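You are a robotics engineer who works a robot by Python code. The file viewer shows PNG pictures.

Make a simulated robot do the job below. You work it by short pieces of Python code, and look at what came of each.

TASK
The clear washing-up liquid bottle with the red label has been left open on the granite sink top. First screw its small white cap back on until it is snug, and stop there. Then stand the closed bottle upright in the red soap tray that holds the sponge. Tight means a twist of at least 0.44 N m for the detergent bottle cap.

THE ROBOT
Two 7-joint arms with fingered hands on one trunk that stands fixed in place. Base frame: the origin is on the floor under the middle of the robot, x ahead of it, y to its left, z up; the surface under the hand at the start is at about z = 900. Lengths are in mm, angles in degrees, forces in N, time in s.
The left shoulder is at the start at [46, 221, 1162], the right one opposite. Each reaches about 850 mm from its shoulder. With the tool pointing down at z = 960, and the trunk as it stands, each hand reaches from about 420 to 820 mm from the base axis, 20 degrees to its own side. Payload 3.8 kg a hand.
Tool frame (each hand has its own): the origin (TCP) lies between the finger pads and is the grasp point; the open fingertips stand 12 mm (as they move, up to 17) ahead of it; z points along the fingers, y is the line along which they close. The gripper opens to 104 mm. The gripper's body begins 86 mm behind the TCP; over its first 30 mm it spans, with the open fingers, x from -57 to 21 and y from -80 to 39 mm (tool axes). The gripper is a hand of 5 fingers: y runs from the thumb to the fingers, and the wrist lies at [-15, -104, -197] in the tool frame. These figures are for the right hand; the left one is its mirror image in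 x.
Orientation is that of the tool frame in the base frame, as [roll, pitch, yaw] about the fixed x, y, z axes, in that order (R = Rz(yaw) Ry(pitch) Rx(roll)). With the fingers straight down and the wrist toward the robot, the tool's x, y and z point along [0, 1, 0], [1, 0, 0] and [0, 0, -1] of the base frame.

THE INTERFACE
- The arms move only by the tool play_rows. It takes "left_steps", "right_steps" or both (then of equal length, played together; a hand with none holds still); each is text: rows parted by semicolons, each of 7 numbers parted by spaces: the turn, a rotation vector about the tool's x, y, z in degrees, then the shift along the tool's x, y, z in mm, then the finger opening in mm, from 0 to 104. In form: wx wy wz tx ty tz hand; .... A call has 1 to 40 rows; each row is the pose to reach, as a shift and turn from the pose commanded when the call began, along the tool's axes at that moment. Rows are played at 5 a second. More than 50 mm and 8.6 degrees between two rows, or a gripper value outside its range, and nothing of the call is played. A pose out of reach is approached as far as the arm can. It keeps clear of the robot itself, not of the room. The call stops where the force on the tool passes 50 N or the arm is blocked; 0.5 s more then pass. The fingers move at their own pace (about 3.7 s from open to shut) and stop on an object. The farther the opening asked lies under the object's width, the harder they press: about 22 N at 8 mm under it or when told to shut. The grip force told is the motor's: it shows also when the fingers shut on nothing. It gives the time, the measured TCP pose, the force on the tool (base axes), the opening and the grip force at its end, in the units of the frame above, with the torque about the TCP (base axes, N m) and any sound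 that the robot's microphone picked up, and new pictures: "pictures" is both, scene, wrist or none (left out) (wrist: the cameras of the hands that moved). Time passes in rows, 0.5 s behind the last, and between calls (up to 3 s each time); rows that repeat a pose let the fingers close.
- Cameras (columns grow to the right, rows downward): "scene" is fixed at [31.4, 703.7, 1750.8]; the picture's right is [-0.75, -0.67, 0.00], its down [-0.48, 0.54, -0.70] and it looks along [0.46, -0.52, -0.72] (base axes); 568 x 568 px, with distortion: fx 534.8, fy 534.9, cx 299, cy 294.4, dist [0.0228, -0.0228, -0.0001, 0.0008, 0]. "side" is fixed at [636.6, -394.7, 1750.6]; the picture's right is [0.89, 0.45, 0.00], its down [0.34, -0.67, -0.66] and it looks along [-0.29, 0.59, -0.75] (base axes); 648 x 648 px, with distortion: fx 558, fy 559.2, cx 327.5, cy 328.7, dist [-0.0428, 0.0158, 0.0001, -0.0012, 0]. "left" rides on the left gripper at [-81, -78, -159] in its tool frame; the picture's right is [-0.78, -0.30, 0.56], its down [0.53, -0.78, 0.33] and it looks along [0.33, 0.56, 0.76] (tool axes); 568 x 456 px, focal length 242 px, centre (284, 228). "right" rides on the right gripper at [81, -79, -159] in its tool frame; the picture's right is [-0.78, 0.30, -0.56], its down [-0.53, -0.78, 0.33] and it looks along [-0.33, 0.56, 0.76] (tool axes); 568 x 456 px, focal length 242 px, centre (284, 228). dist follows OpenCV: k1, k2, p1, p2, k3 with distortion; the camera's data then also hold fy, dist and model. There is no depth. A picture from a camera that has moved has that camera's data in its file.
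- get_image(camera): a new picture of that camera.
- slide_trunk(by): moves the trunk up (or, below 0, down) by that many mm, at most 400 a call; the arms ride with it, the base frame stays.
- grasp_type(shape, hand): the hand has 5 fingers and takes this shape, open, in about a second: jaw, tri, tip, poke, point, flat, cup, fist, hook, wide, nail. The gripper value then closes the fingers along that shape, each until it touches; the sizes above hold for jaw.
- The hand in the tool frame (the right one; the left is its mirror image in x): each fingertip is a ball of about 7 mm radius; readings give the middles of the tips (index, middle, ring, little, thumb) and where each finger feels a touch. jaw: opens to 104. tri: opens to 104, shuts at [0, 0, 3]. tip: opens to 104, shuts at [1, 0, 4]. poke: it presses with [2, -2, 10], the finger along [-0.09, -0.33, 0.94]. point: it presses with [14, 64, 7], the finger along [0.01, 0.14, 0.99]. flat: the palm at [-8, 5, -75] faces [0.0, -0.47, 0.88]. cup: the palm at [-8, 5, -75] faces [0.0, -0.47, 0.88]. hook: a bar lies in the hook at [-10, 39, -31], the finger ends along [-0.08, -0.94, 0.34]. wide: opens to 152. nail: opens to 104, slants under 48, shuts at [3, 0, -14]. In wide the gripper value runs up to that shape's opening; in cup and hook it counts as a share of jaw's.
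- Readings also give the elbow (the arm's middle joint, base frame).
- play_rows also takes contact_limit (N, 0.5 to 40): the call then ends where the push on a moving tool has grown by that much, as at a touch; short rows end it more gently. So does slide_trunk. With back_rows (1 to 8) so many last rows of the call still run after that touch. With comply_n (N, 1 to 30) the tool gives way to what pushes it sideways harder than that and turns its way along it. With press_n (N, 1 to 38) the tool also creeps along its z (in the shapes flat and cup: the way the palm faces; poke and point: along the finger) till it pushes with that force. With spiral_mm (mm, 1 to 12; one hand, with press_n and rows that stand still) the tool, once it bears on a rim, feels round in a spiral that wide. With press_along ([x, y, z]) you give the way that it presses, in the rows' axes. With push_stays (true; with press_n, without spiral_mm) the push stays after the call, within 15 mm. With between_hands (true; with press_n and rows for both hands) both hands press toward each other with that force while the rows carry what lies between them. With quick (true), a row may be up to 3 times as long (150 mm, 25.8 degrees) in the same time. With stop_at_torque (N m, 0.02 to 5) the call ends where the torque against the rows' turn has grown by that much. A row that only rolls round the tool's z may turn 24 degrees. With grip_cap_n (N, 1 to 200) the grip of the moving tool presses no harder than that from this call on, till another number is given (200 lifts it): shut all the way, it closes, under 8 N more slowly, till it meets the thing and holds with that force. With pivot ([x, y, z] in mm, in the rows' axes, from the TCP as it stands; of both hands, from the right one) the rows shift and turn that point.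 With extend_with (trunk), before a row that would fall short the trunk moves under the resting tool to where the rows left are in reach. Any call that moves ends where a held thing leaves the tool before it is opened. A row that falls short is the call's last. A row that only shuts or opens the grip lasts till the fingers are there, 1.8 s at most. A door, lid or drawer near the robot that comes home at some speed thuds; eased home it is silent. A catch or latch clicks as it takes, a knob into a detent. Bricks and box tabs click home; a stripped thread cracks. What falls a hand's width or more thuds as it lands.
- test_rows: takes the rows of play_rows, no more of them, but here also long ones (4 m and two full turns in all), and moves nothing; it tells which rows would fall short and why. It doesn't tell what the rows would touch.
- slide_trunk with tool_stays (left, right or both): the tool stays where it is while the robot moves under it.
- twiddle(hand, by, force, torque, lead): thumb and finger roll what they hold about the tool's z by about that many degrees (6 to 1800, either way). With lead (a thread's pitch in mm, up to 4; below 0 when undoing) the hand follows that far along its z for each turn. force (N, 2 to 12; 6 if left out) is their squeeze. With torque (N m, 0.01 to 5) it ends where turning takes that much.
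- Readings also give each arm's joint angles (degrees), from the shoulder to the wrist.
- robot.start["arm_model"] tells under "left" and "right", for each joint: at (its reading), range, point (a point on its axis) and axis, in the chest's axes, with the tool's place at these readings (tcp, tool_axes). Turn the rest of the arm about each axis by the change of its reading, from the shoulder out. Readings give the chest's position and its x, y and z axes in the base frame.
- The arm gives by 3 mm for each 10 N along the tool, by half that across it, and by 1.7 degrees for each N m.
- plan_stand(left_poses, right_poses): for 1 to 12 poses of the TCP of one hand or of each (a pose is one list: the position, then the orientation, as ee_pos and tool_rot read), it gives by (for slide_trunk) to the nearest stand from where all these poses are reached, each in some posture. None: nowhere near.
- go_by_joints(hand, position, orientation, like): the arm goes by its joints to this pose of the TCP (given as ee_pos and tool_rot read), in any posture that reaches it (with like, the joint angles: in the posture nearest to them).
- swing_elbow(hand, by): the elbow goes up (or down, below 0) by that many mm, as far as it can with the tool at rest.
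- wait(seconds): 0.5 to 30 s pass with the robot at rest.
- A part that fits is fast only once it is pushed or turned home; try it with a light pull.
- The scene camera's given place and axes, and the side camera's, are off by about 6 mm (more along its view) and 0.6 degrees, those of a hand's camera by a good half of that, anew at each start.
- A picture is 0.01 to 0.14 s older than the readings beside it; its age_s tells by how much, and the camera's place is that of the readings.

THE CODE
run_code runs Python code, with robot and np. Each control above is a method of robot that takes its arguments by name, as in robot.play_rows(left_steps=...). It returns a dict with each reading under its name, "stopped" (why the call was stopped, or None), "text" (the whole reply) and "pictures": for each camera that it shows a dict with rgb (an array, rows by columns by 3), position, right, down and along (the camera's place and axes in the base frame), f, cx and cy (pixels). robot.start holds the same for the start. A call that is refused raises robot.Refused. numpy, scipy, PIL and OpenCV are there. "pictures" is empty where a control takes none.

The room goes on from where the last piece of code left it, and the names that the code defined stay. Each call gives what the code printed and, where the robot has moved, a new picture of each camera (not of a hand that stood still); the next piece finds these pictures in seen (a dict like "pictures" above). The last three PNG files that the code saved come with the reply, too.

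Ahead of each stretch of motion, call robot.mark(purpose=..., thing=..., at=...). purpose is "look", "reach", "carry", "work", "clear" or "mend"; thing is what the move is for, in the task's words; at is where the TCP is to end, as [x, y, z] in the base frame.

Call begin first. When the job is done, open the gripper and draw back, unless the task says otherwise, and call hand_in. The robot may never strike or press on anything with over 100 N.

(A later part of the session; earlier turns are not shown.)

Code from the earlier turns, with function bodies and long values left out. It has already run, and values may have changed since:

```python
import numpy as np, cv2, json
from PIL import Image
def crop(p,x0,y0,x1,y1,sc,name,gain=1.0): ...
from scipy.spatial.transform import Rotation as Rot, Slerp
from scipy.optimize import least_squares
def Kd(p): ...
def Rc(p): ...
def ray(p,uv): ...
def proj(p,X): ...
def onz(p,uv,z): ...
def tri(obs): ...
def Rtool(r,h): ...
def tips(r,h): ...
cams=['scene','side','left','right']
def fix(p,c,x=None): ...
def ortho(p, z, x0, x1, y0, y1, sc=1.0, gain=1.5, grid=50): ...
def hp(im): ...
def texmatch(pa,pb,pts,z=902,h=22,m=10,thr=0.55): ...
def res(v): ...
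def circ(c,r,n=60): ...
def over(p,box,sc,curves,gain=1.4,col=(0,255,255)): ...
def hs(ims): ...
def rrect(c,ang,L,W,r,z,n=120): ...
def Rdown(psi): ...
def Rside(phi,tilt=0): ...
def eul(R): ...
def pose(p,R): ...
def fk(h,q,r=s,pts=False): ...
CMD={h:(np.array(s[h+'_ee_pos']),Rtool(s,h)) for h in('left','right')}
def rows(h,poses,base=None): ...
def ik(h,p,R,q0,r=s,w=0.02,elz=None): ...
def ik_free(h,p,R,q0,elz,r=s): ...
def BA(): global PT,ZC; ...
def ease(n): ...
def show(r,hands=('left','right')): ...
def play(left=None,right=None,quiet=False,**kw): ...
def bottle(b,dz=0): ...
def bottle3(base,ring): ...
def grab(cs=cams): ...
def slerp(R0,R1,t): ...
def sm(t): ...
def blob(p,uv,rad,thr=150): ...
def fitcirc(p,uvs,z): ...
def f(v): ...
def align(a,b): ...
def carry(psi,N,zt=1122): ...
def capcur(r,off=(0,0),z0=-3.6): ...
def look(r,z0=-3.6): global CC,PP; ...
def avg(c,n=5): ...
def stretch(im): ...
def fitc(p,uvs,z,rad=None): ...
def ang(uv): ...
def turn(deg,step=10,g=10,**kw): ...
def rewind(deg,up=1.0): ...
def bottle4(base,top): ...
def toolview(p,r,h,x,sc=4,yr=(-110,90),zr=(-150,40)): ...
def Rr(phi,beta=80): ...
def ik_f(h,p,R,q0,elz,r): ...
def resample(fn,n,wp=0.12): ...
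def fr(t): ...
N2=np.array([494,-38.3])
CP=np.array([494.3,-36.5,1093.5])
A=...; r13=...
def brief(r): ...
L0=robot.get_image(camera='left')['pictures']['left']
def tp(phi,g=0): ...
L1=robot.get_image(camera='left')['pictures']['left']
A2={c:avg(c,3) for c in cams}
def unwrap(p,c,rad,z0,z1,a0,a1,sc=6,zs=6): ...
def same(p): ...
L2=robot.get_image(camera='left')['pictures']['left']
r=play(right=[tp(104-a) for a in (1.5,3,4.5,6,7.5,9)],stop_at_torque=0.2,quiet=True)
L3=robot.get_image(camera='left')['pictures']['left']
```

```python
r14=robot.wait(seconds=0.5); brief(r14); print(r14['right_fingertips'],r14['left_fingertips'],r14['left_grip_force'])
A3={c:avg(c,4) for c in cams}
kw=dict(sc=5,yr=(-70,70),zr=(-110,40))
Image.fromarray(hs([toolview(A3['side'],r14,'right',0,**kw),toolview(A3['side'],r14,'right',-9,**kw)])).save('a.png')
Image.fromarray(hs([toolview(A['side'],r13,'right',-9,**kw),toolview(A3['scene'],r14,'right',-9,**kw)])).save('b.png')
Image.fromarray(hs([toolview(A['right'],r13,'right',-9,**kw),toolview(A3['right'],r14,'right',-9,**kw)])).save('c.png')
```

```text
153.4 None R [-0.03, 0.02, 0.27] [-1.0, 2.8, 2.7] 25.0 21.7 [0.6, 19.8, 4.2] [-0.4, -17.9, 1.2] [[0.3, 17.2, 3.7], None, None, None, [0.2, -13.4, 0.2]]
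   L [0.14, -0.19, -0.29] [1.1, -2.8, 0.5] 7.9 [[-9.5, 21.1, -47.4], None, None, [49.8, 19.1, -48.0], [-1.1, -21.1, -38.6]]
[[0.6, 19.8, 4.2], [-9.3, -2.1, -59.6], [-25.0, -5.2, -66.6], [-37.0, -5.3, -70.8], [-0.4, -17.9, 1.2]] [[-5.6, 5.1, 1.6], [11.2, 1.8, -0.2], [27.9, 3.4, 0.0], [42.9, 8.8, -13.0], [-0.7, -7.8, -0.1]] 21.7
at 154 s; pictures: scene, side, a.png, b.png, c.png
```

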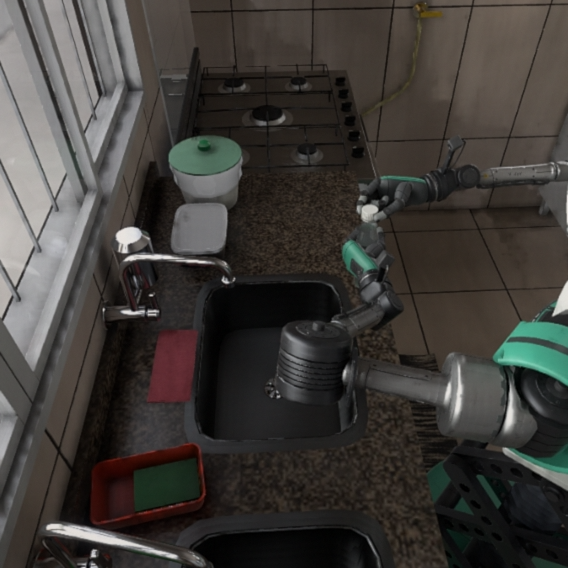

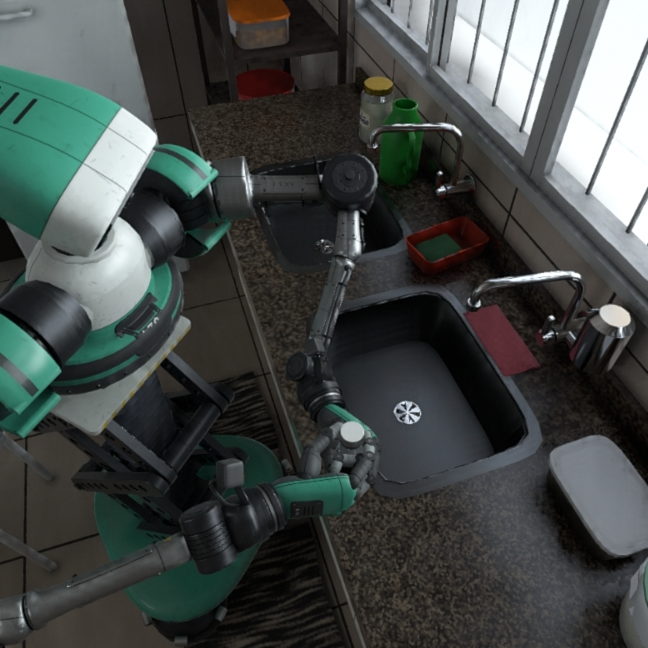

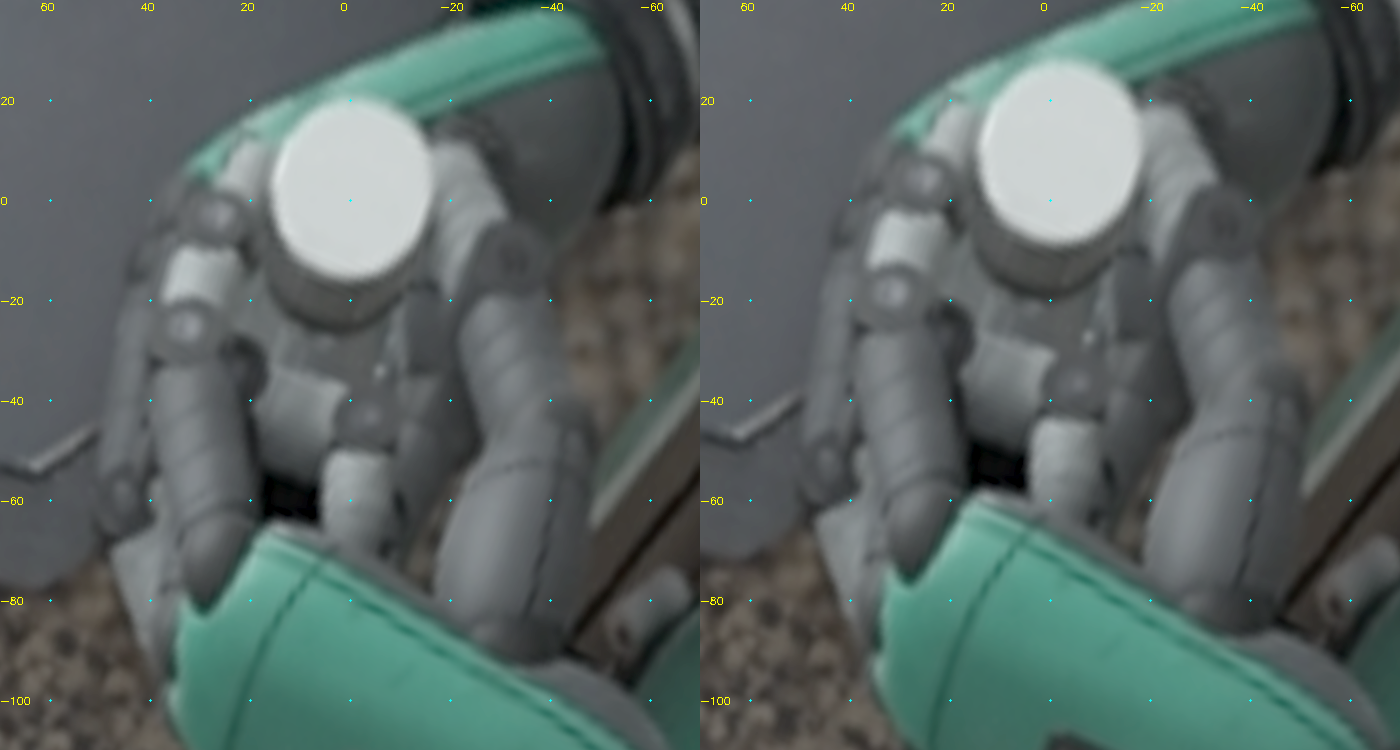

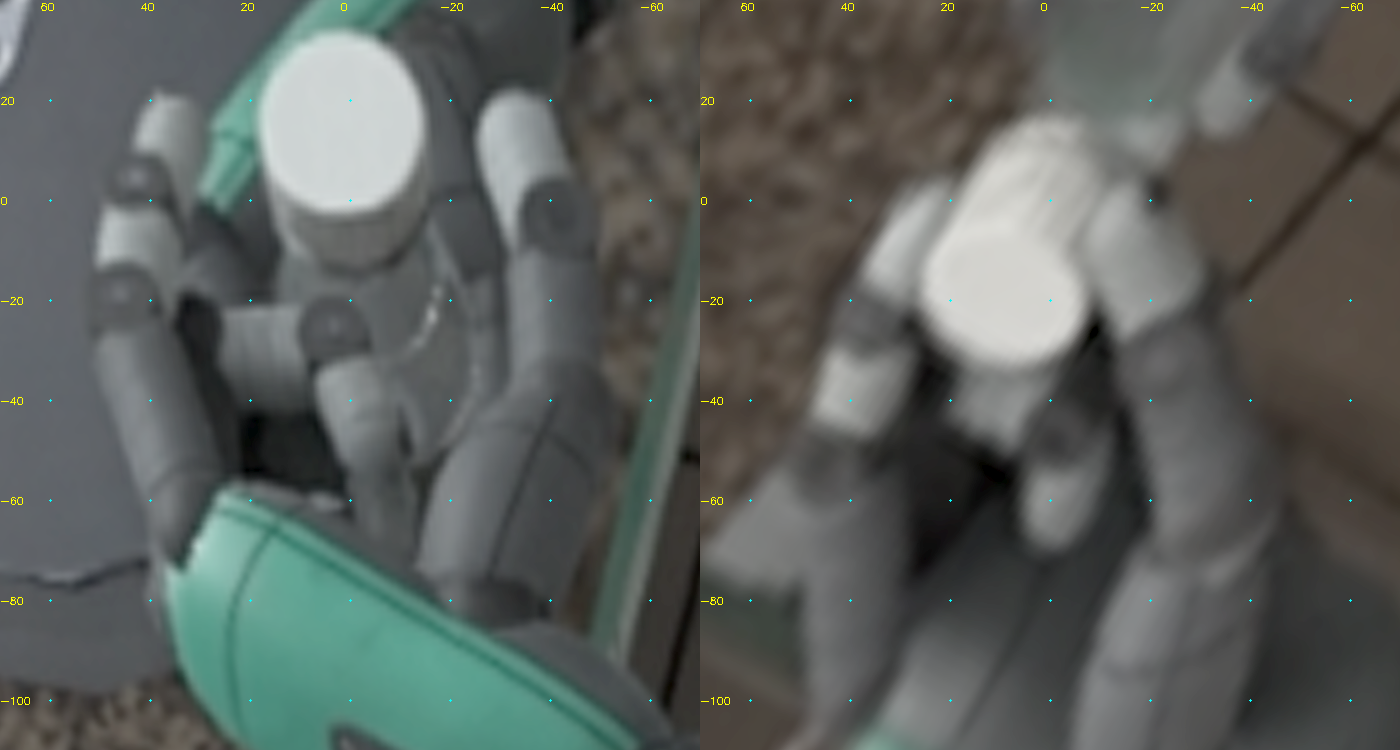

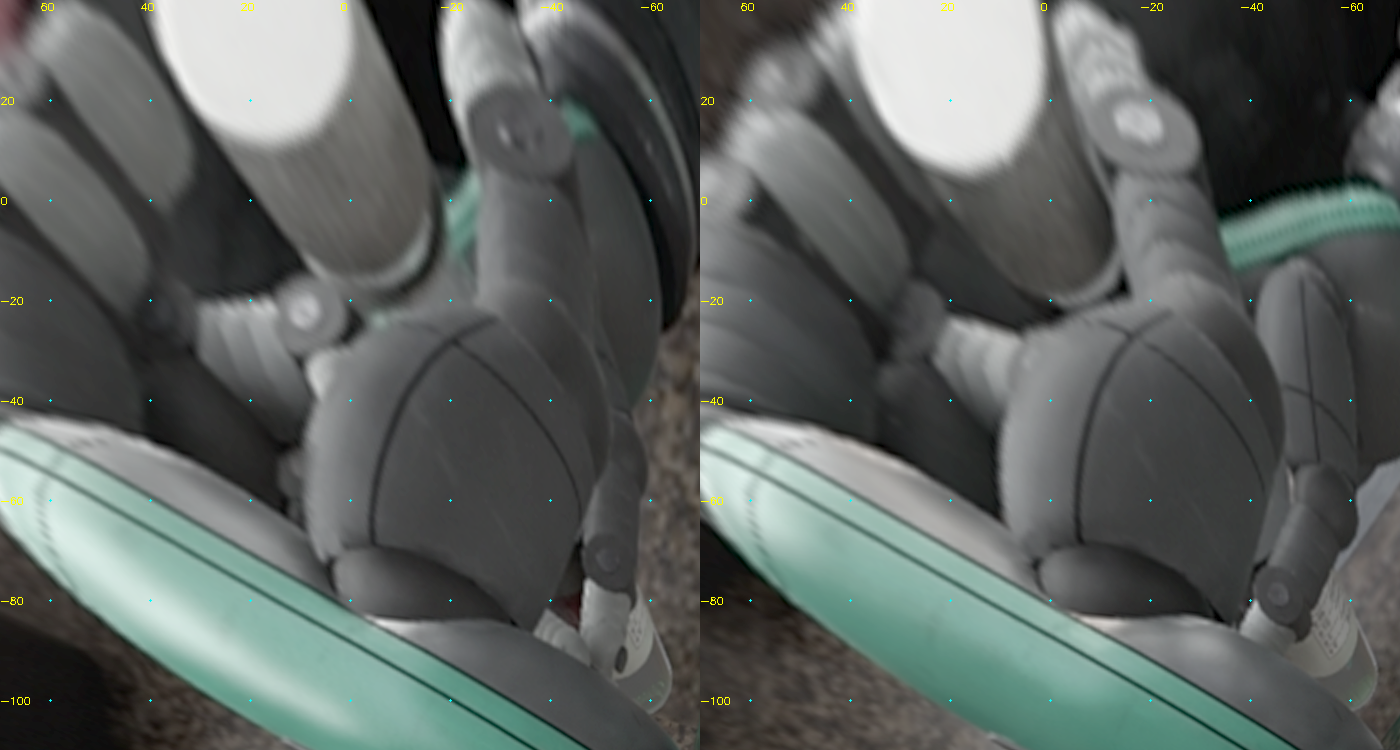

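```python
def captop(Ps):
    Cs={c:fix(Ps[c],c) for c in Ps}
    uv=proj(Cs['side'],CP+[0,0,8])[0]
    return fitcirc(Cs['side'],blob(Cs['side'],uv,17,185),1101.5)
print(captop(grab(['side'])))
def tq(phi,off,g): return (CP-Rr(phi)@np.array(off),Rr(phi),g)
robot.mark(purpose='mend',thing='small white cap',at=[float(a) for a in tq(122,[-4,0,-18],0)[0]])
first=(CMD['right'][0],CMD['right'][1],38)
CP=np.array([494.8,-38,1093.5])
path=[first]+[tq(95+27*t,np.array([.5,0,1])*(1-t)+t*np.array([-2.5,0,-8]),38) for t in ease(6)]
r=play(right=path,quiet=True); brief(r); r15=r; print(r['right_joint angles'],r['right_fingertips'])
A4={c:avg(c,3) for c in cams}
ct=captop(grab(['side'])); print(ct,Rtool(r,'right').T@(np.r_[ct[:2],1093.5]-r['right_ee_pos']))
Image.fromarray(hs([toolview(A4['side'],r,'right',-9,**kw),toolview(A4['right'],r,'right',-9,**kw)])).save('a.png')
Image.fromarray(crop(A4['left'],170,110,450,360,4,None,1.2)).save('b.png')
```

```text
[500.79 -36.58   9.11]
159.8 None R [0.04, 0.01, 0.03] [0.2, 0.0, 1.2] 39.8 0.1 [-0.1, 26.8, 3.6] [-0.6, -26.7, 2.6] None
   L [0.03, 0.02, -0.04] [0.4, 0.1, 0.1] 6.7 [[-9.6, 21.0, -49.1], None, None, [50.3, 18.7, -48.2], [-1.2, -19.7, -36.9]]
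[64.4, 48.8, -54.4, 94.2, -39.6, 51.1, -165.5] [[-0.1, 26.8, 3.6], [-9.3, -3.8, -47.3], [-25.1, -7.2, -56.3], [-37.3, -8.3, -62.4], [-0.6, -26.7, 2.6]]
[490.15 -33.76   6.79] [-0.09 -1.95 -1.69]
at 160 s; pictures: scene, right, side, a.png, b.png
```

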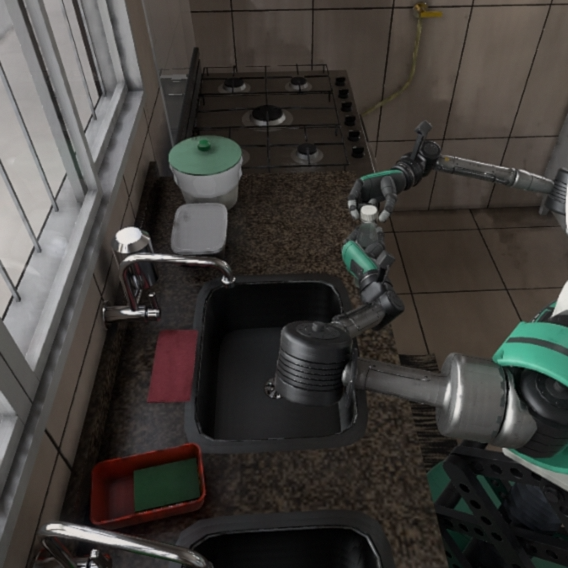

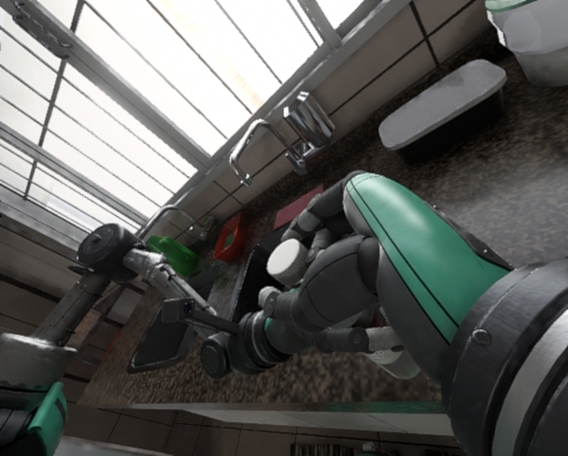

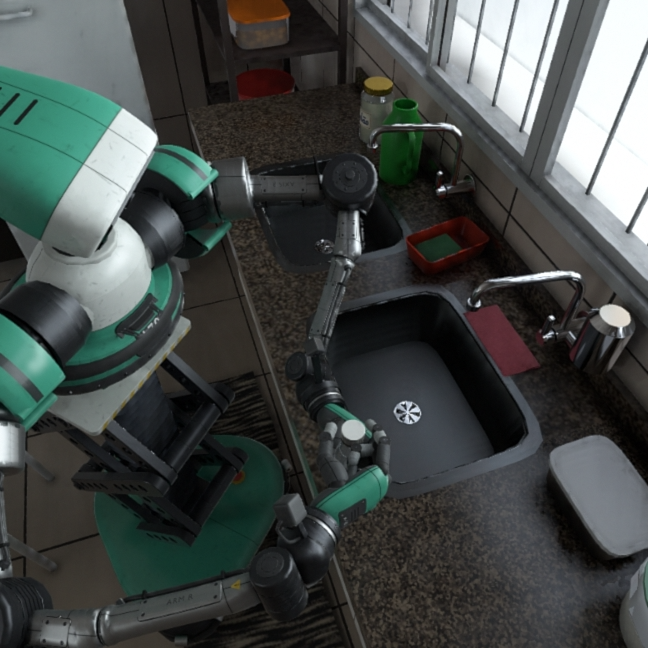

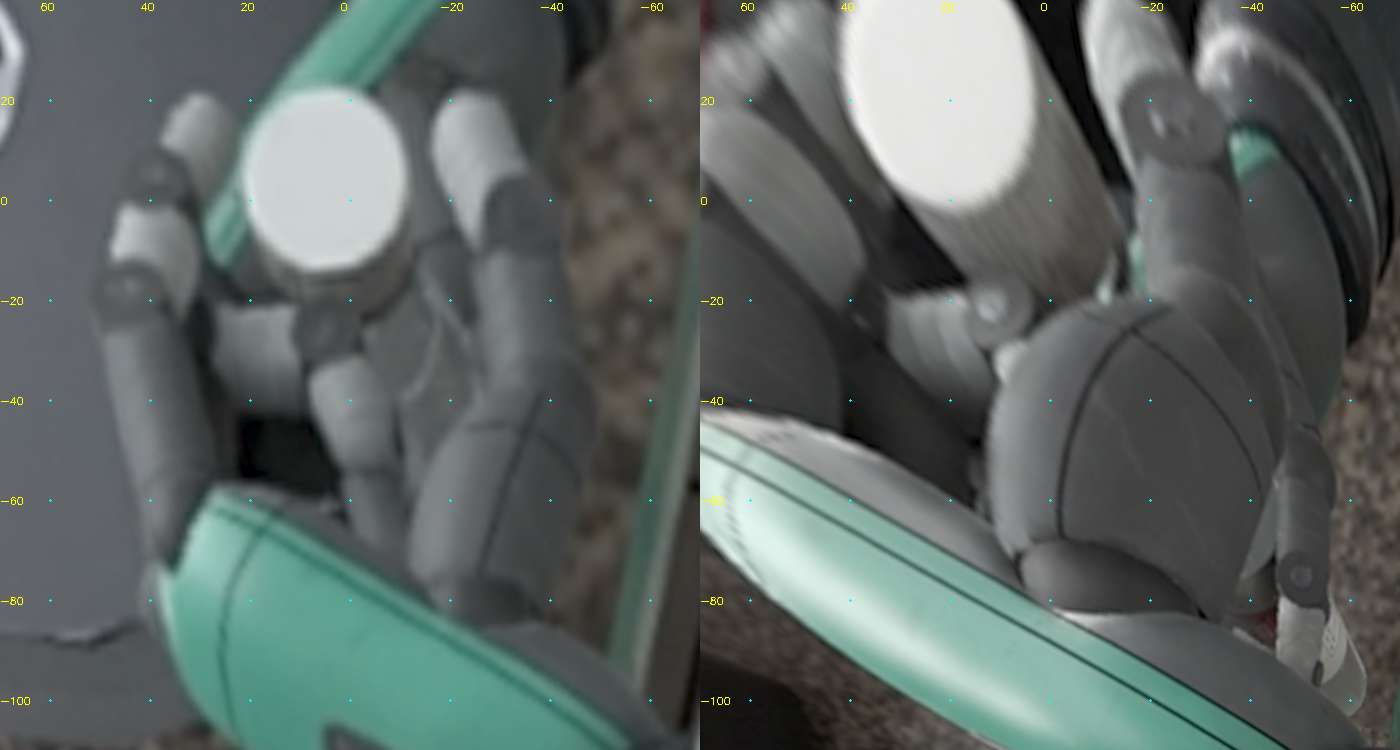

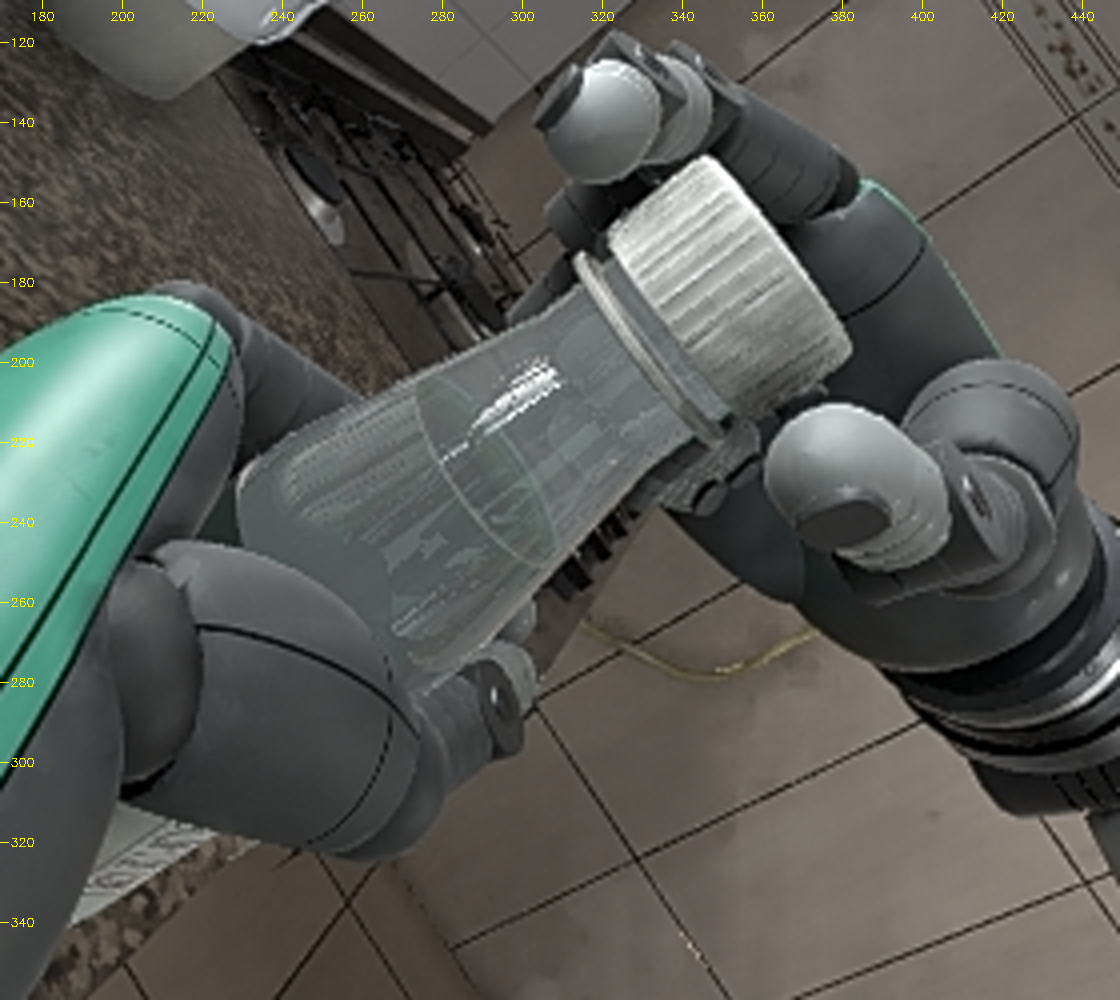

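```python
def captop(p=None,thr=None):
    p=p or avg('side',2); uv=proj(p,CP+[0,0,8])[0]
    # radial edge fit
    g=p['rgb'].min(2).astype(np.float32); pts=[]
    for a in np.linspace(0,2*np.pi,48,endpoint=False):
        t=np.arange(6,16,.1); xs=(uv[0]+t*np.cos(a)).astype(np.float32); ys=(uv[1]+t*np.sin(a)).astype(np.float32)
        v=cv2.remap(g,xs[None],ys[None],cv2.INTER_CUBIC)[0]; d=-np.gradient(cv2.GaussianBlur(v[None],(0,0),3)[0]); k=np.argmax(v<v[0]-35) if (v<v[0]-35).any() else None
        if k is None: continue
        lo=max(k-8,0); i=lo+d[lo:k+10].argmax(); pts.append((xs[i],ys[i]))
    W=np.array([onz(p,u,1101.5) for u in pts])[:,:2]
    return least_squares(lambda v:np.linalg.norm(W-v[:2],axis=1)-v[2],np.r_[W.mean(0),16],loss='cauchy',f_scale=.3).x
print(captop(A['side']),captop(A2['side']),captop(A3['side']),captop(A4['side']))
ct=captop(A4['side']); CP=np.r_[ct[:2],1093.5]
def state(r):
    ct=captop(); print('   cap',ct,'in tool',Rtool(r,'right').T@(np.r_[ct[:2],1093.5]-r['right_ee_pos']),'mid tip',r['right_fingertips'][1],r['right_joint angles'][4:])
if abs(ct[2]-16)<1:
    r=play(right=[tq(122,[-3,0,-8],32),tq(122,[-3,0,-9.5],22),tq(122,[-3.3,0,-11],0),tq(122,[-3.3,0,-11],0),tq(122,[-3.3,0,-11],0)],quiet=True); brief(r); state(r)
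    A5={c:avg(c,3) for c in cams}
    Image.fromarray(hs([toolview(A5['side'],r,'right',-9,**kw),toolview(A5['right'],r,'right',-9,**kw)])).save('a.png')
    Image.fromarray(crop(A5['left'],170,110,450,360,4,None,1.2)).save('b.png')
```

```text
[494.94 -36.3   15.69] [495.07 -37.3   15.63] [497.59 -39.14  15.69] [497.67 -35.97  15.84]
164.8 None R [0.0, -0.03, -0.03] [0.4, 0.5, 0.8] 19.9 22.3 [1.5, 13.6, 4.1] [-0.2, -20.7, 2.3] [[1.1, 11.0, -2.9], [-8.1, 2.8, -23.6], None, None, [0.5, -17.8, -3.9]]
   L [0.03, -0.05, 0.11] [-0.9, -0.4, -1.4] 6.8 [[-9.9, 20.9, -49.2], None, None, [49.2, 19.6, -47.8], [-0.8, -20.5, -36.6]]
   cap [496.45 -35.55  15.69] in tool [ -1.86  -3.16 -10.19] mid tip [-8.3, -4.2, -47.7] [-40.1, 50.7, -165.0]
at 165 s; pictures: scene, right, side, a.png, b.png
```

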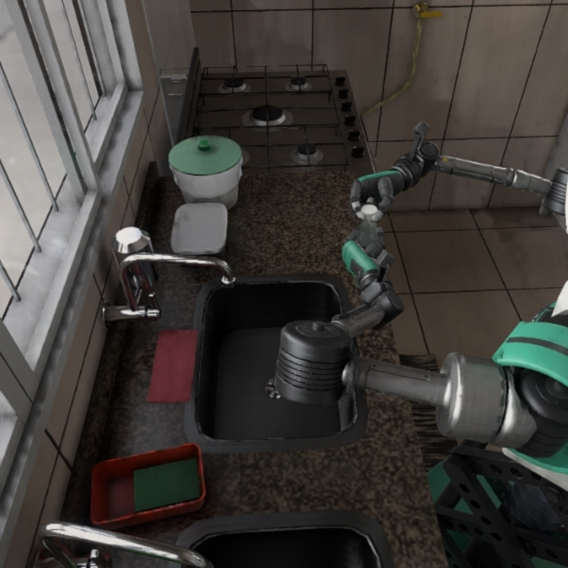

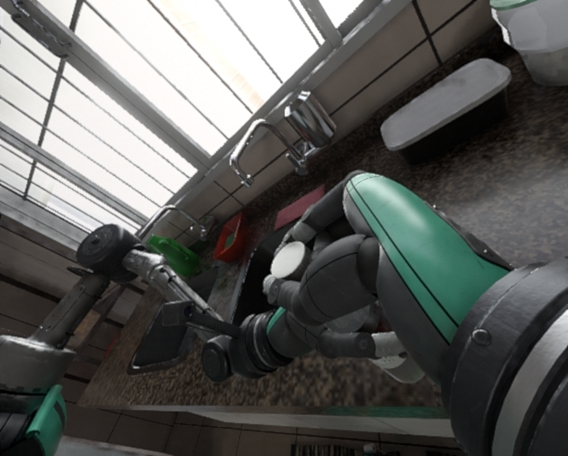

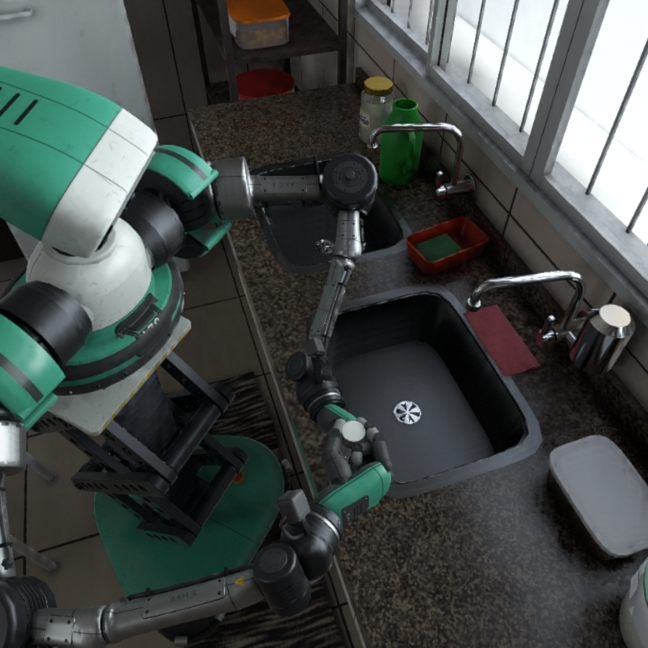

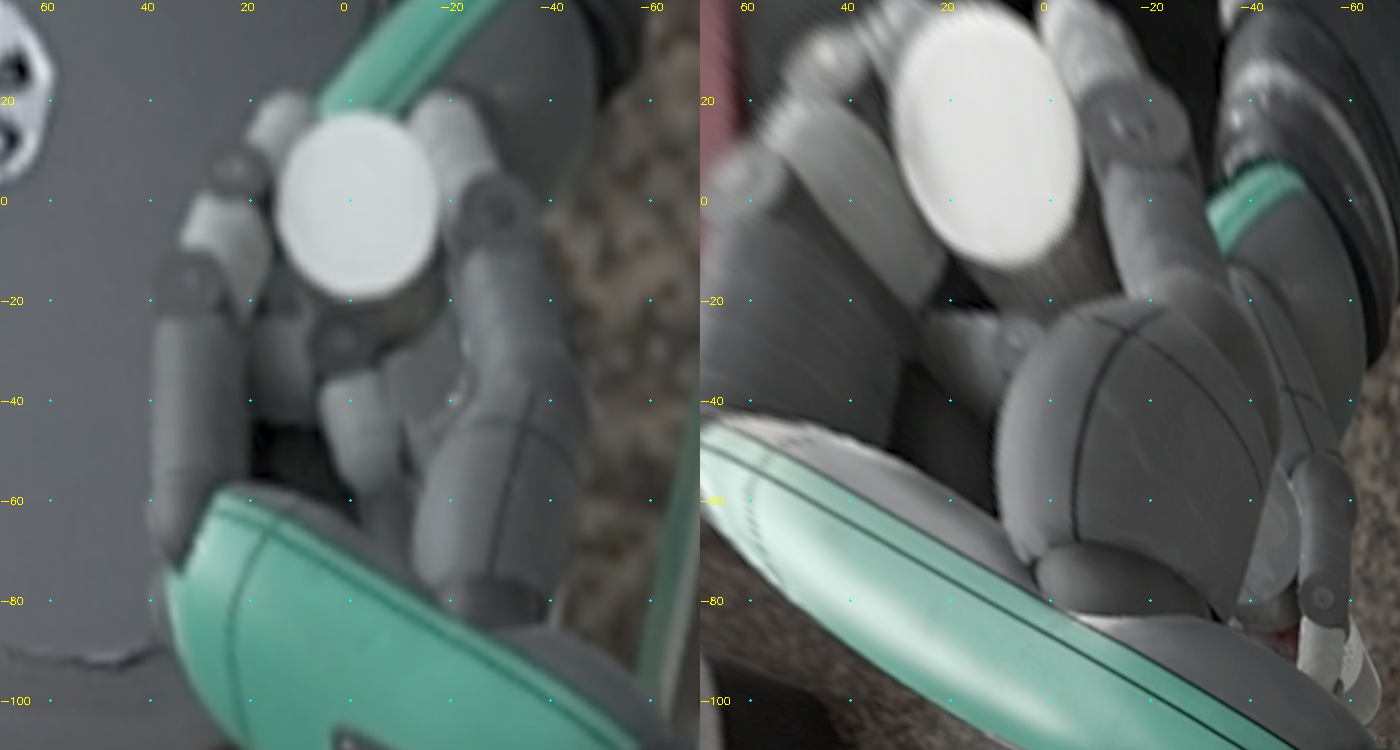

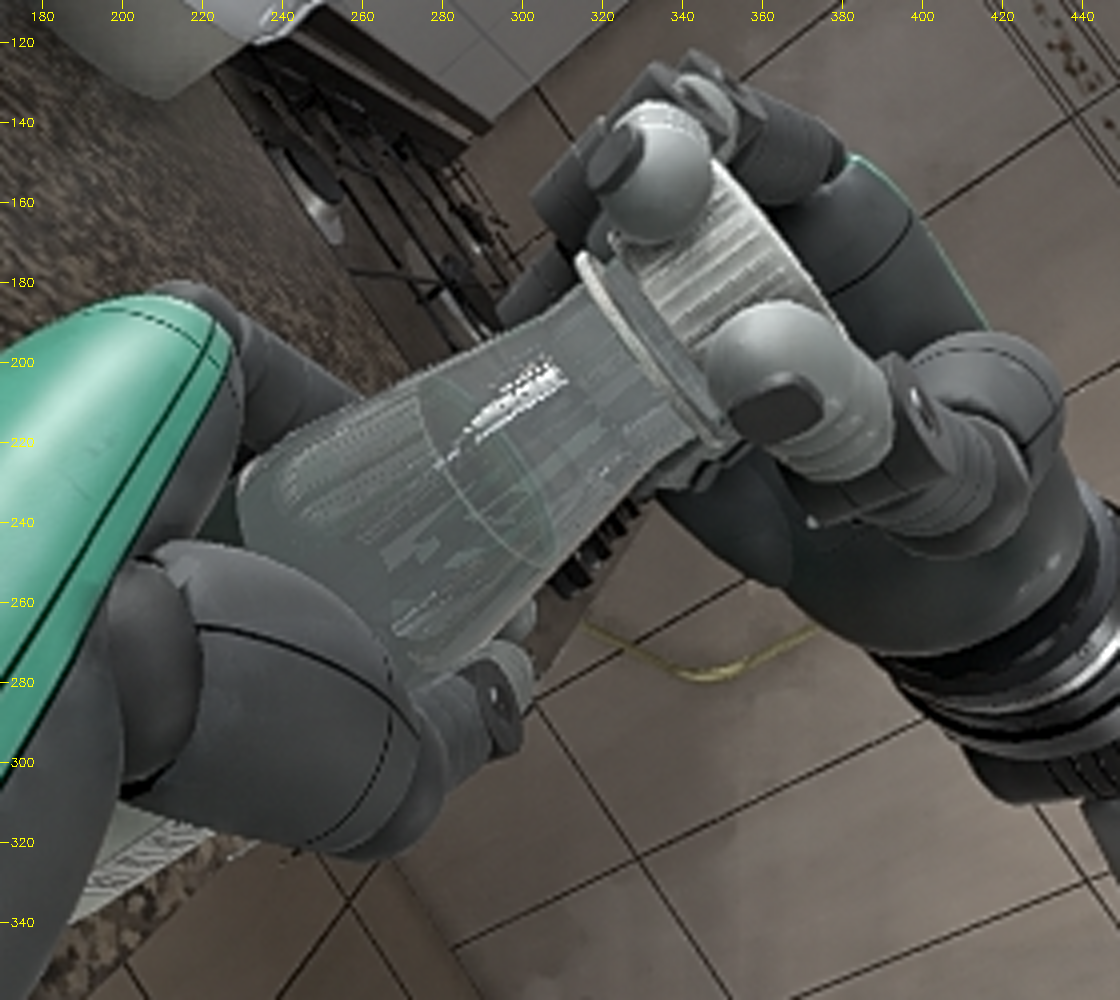

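```python
robot.mark(purpose='work',thing='small white cap',at=[float(a) for a in tq(110,[-3.3,0,-12],0)[0]])
LL=[A5['left']]
def check():
    LL.append(avg('left',2))
    Image.fromarray(np.vstack([unwrap(same(p),CP,16,1086,1101,70,200) for p in LL])).save('a.png')
    Image.fromarray(hs([crop(p,180,305,235,350,6,None,1.3) for p in LL[-4:]])).save('b.png')
r=play(right=[tq(122-12*t,[-3.3,0,-11-t],0) for t in np.linspace(0,1,8)[1:]],stop_at_torque=0.55,quiet=True); brief(r); state(r); check()
```

```text
167.2 None R [-0.07, 0.05, 0.09] [-0.5, 1.2, 0.5] 17.5 22.0 [3.3, 9.5, 1.6] [0.6, -14.9, 1.4] [[3.3, 12.0, -6.8], None, None, None, [0.1, -13.6, -8.0]]
   L [0.22, -0.05, -0.14] [0.6, -2.1, 0.2] 7.3 [[-9.6, 22.2, -47.9], None, None, [48.0, 19.1, -48.7], [-0.6, -20.0, -37.6]]
   cap [498.76 -38.96  15.74] in tool [ -1.71  -0.63 -16.02] mid tip [-8.3, -1.7, -59.0] [-46.0, 34.1, -156.1]
at 167 s; pictures: scene, right, side, a.png, b.png
```

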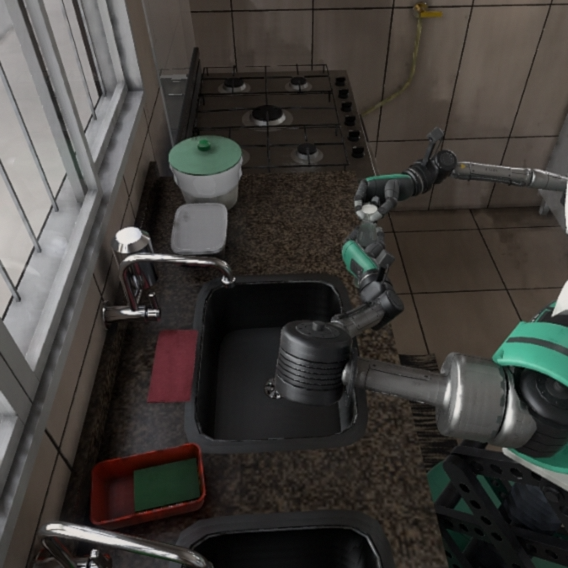

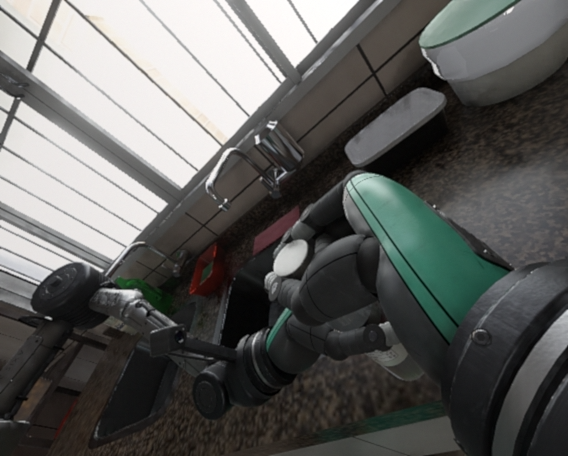

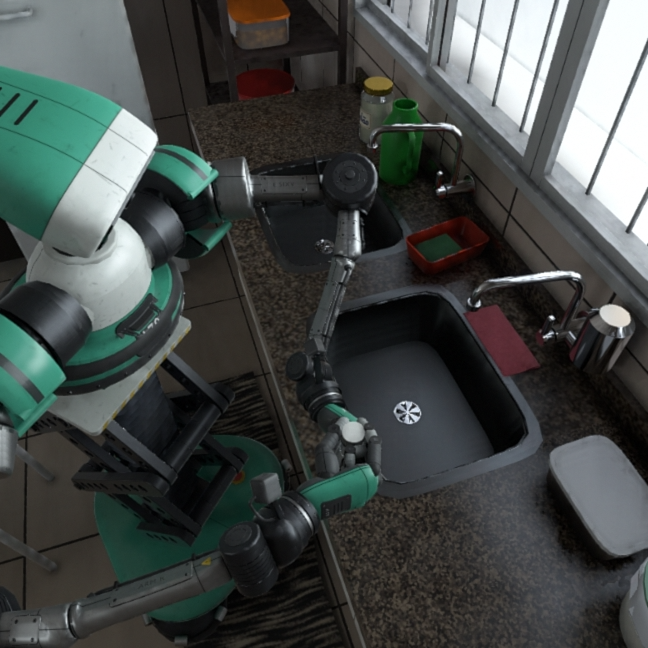

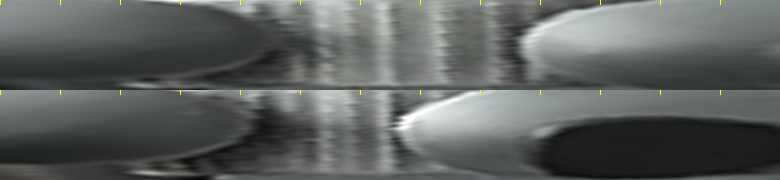

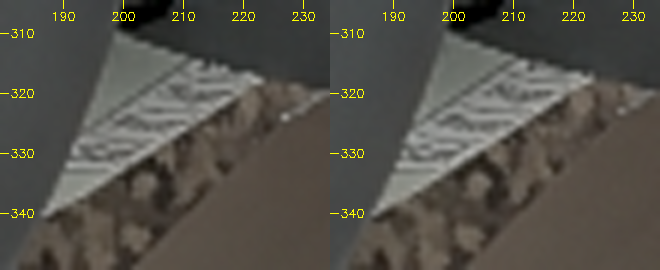

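```python
r=play(right=[tq(110-8*t,[-3.3+t,0,-12-7.5*sm(t*1.2)],0) for t in np.linspace(0,1,7)[1:]],stop_at_torque=0.45,quiet=True); brief(r); state(r); check()
A5={c:avg(c,3) for c in cams}
Image.fromarray(hs([toolview(A5['side'],r,'right',-9,**kw),toolview(A5['right'],r,'right',-9,**kw)])).save('c.png')
```

```text
171.9 None R [-0.05, -0.09, 0.27] [0.9, -1.7, 2.5] 16.5 22.4 [1.4, 6.0, 2.3] [2.3, -14.9, 0.8] [[0.9, 8.8, -5.6], [-7.9, 4.2, -31.2], None, None, [1.0, -15.0, -10.1]]
   L [-0.05, -0.01, -0.19] [-1.4, 2.8, -0.2] 6.7 [[-10.1, 21.1, -48.4], None, None, [48.7, 18.9, -51.2], [-2.3, -20.2, -38.6]]
   cap [496.54 -35.35  15.61] in tool [ -1.03  -0.82 -17.35] mid tip [-8.2, -1.1, -59.2] [-54.6, 21.0, -145.6]
at 173 s; pictures: scene, right, side, a.png, b.png, c.png
```

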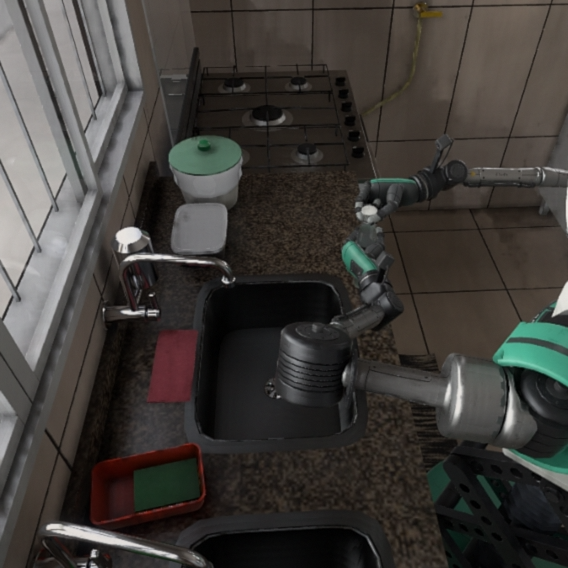

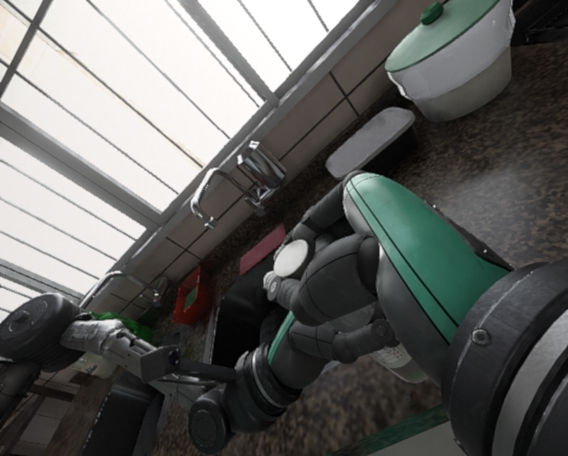

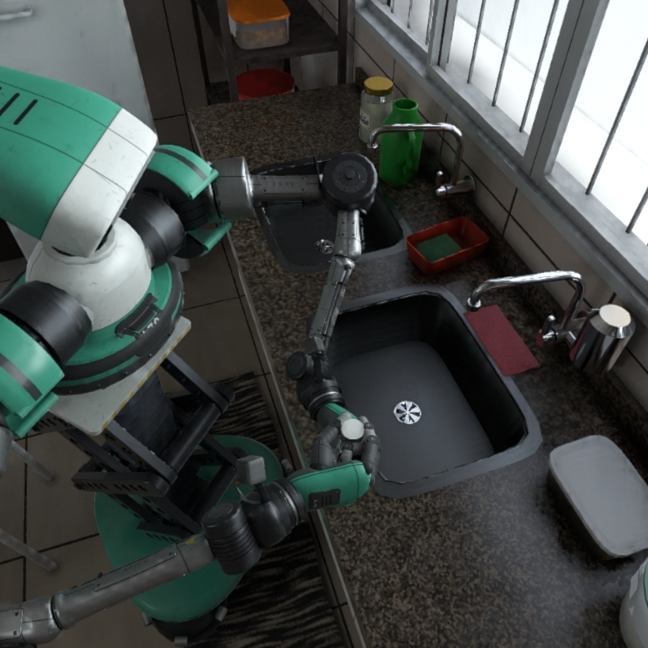

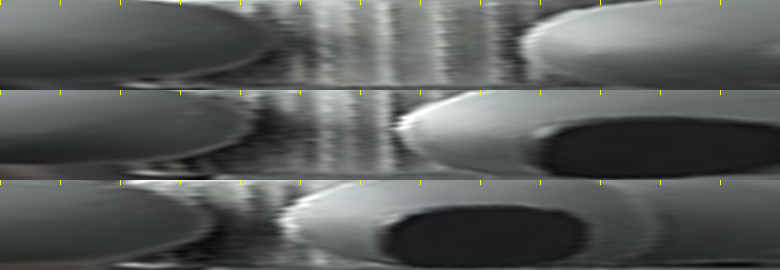

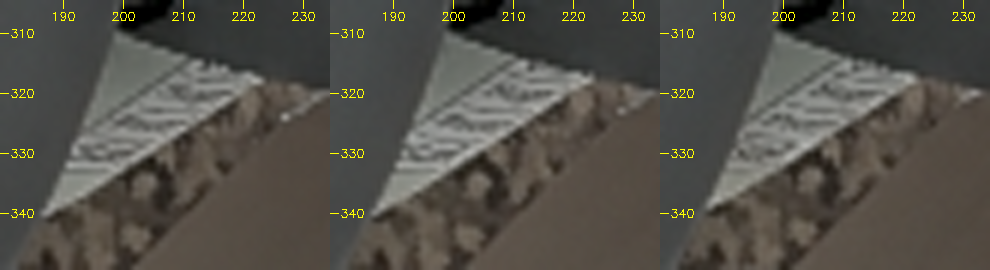

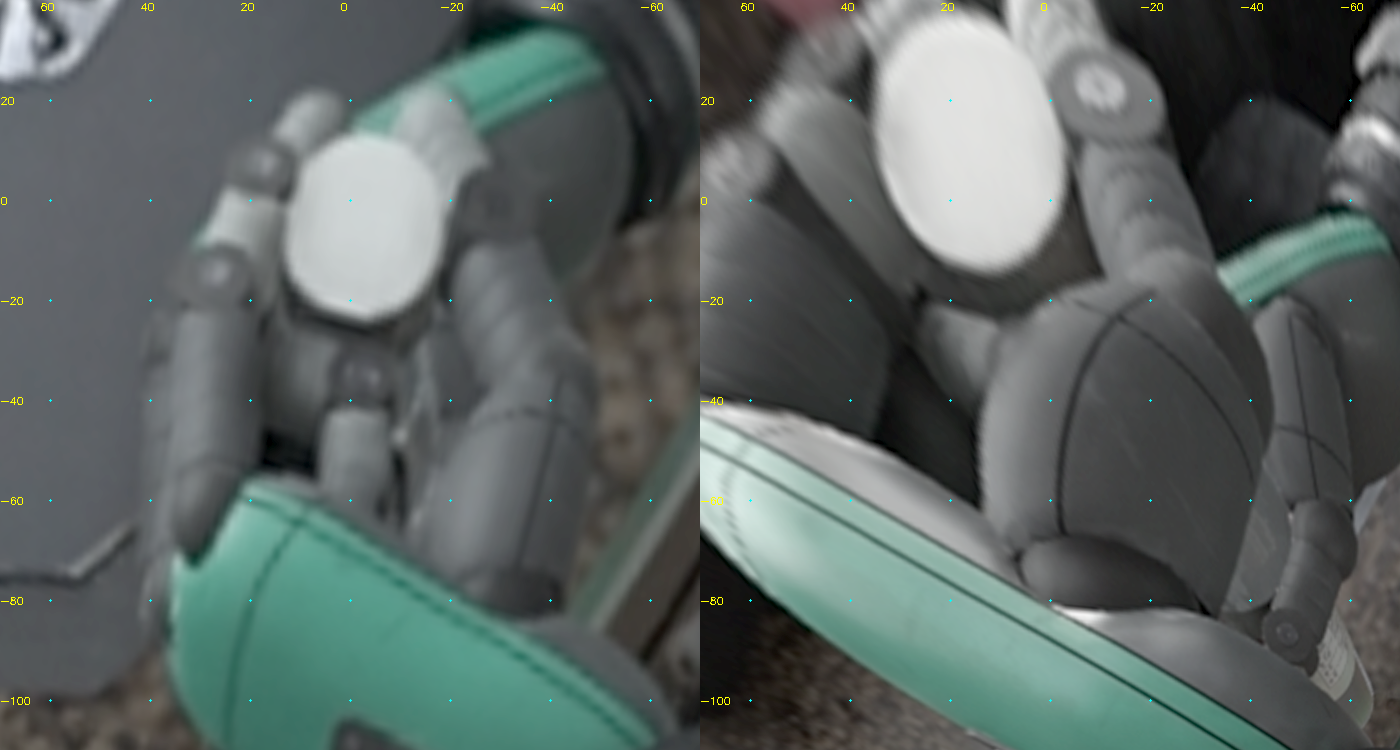

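```python
r=play(right=[tq(102-9*t,[-2.3,0,-19.5],0) for t in np.linspace(0,1,7)[1:]],stop_at_torque=0.25,quiet=True); brief(r); state(r); check(); print(r['right_tool_rot'])
```

```text
177.8 None R [-0.2, -0.02, 0.53] [2.9, -5.7, 3.6] 15.8 21.7 [2.1, 6.0, 1.8] [0.4, -14.8, 1.3] [[2.6, 9.1, -7.6], [-9.0, 1.4, -31.4], None, None, [0.2, -16.7, -12.7]]
   L [-0.06, -0.14, -0.26] [-5.6, 6.1, -0.2] 6.6 [[-9.9, 21.3, -49.7], None, None, [50.2, 19.1, -50.5], [-1.8, -20.3, -39.2]]
   cap [494.32 -32.52  15.6 ] in tool [ -1.97  -2.89 -18.1 ] mid tip [-8.2, -0.2, -59.0] [-85.3, -1.6, -103.4]
[180.0, -80.0, 93.8]
at 178 s; pictures: scene, right, side, a.png, b.png
```

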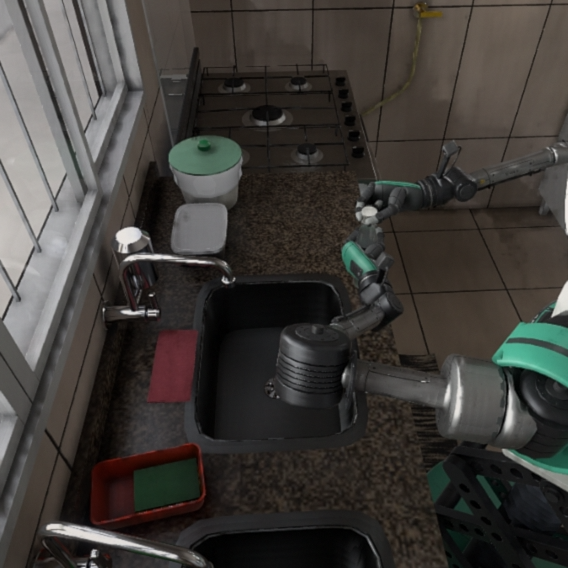

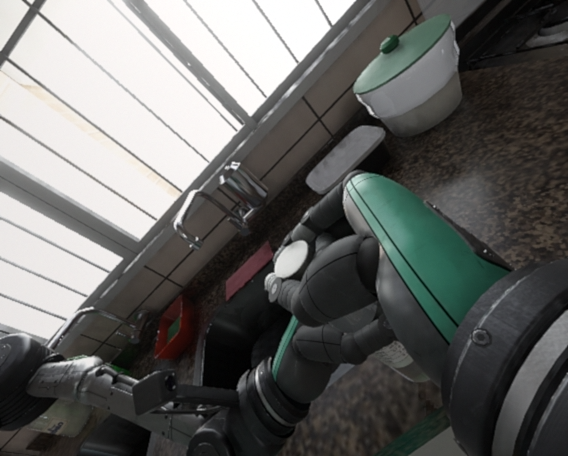

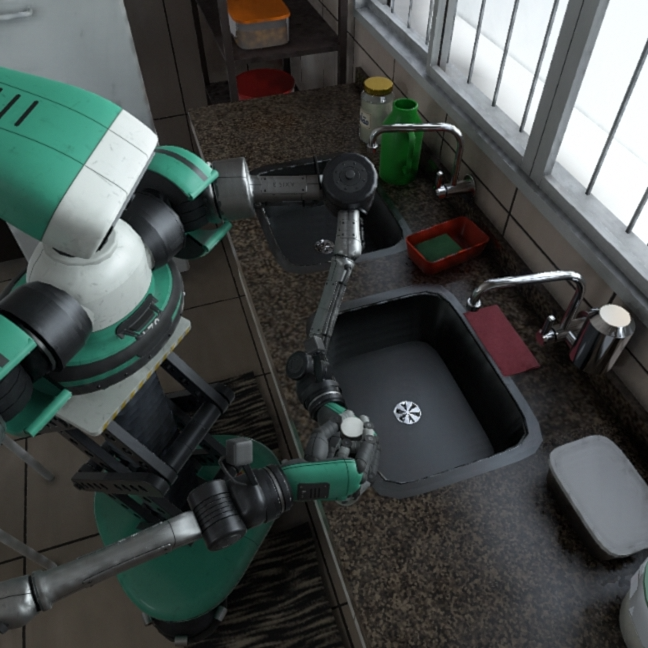

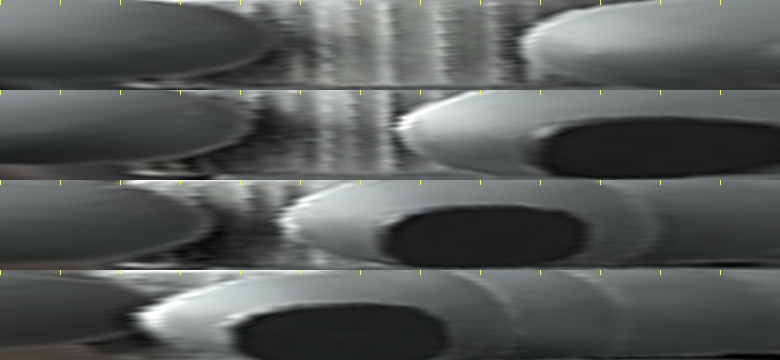

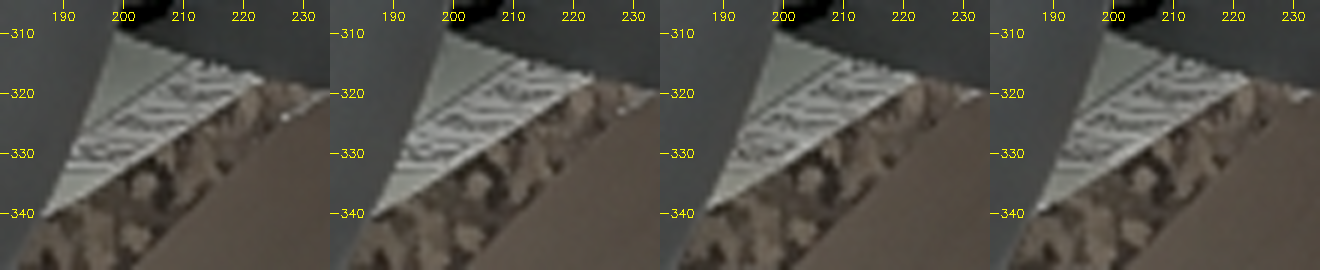

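```python
def axis_torque(rs):
    ct=captop(); out=[]
    for h in('right','left'):
        F=np.mean([r.get(h+'_mean force',r[h+'_force']) for r in rs],0); Tq=np.mean([r[h+'_wrist_torque'] for r in rs],0); p=np.mean([r[h+'_ee_pos'] for r in rs],0)
        c=np.r_[ct[:2] if h=='right' else (ct[:2]*.55+N2*.45),p[2]]
        out.append((h,round(float((Tq-np.cross((c-p)/1000,F))[2]),3),F.round(1)))
    print(out)
axis_torque([robot.wait(seconds=0.5) for i in range(2)])
pL,RL0=CMD['left']; c=np.array([494.5,-35.0,pL[2]])
def lrot(a):
    Q=Rot.from_euler('z',a,degrees=True).as_matrix(); return (c+Q@(pL-c),Q@RL0,0)
r=play(left=[lrot(a) for a in (1.25,2.5,3.75,5)],quiet=True); brief(r); state(r); check()
axis_torque([r,robot.wait(seconds=0.5)]); print([l for l in r['text'].split('\n') if not l.startswith(('left','right'))])
```

```text
[('right', 0.422, array([ 2.4, -4.2,  4.2])), ('left', -0.393, array([-2.8,  4.6, -0. ]))]
183.2 None R [-0.22, -0.07, 0.51] [3.0, -3.6, 4.1] 15.8 22.0 [2.1, 6.0, 1.8] [1.5, -15.4, 1.1] [[1.9, 9.9, -8.9], [-7.3, 2.1, -32.2], None, None, [-0.1, -17.4, -11.6]]
   L [-0.03, -0.13, -0.39] [-3.8, 4.5, 0.5] 6.7 [[-9.9, 21.7, -47.7], None, None, [49.4, 18.4, -52.5], [-1.2, -20.3, -41.0]]
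   cap [494.58 -32.91  15.6 ] in tool [ -1.15  -2.74 -16.73] mid tip [-8.2, -0.2, -59.0] [-80.5, -2.5, -107.5]
[('right', 0.446, array([ 2.8, -3.8,  4.3])), ('left', -0.444, array([-3.4,  4.2,  0.5]))]
['time: 183.2', 'trunk travel left (down, up): [-237.0, 219.0]', 'chest position: [6.2, -0.3, 1162.7]', 'chest axes: [[0.9919, 0.0, -0.1273], [0.0, 1.0, 0.0001], [0.1273, -0.0001, 0.9919]]']
at 184 s; pictures: scene, left, side, a.png, b.png
```

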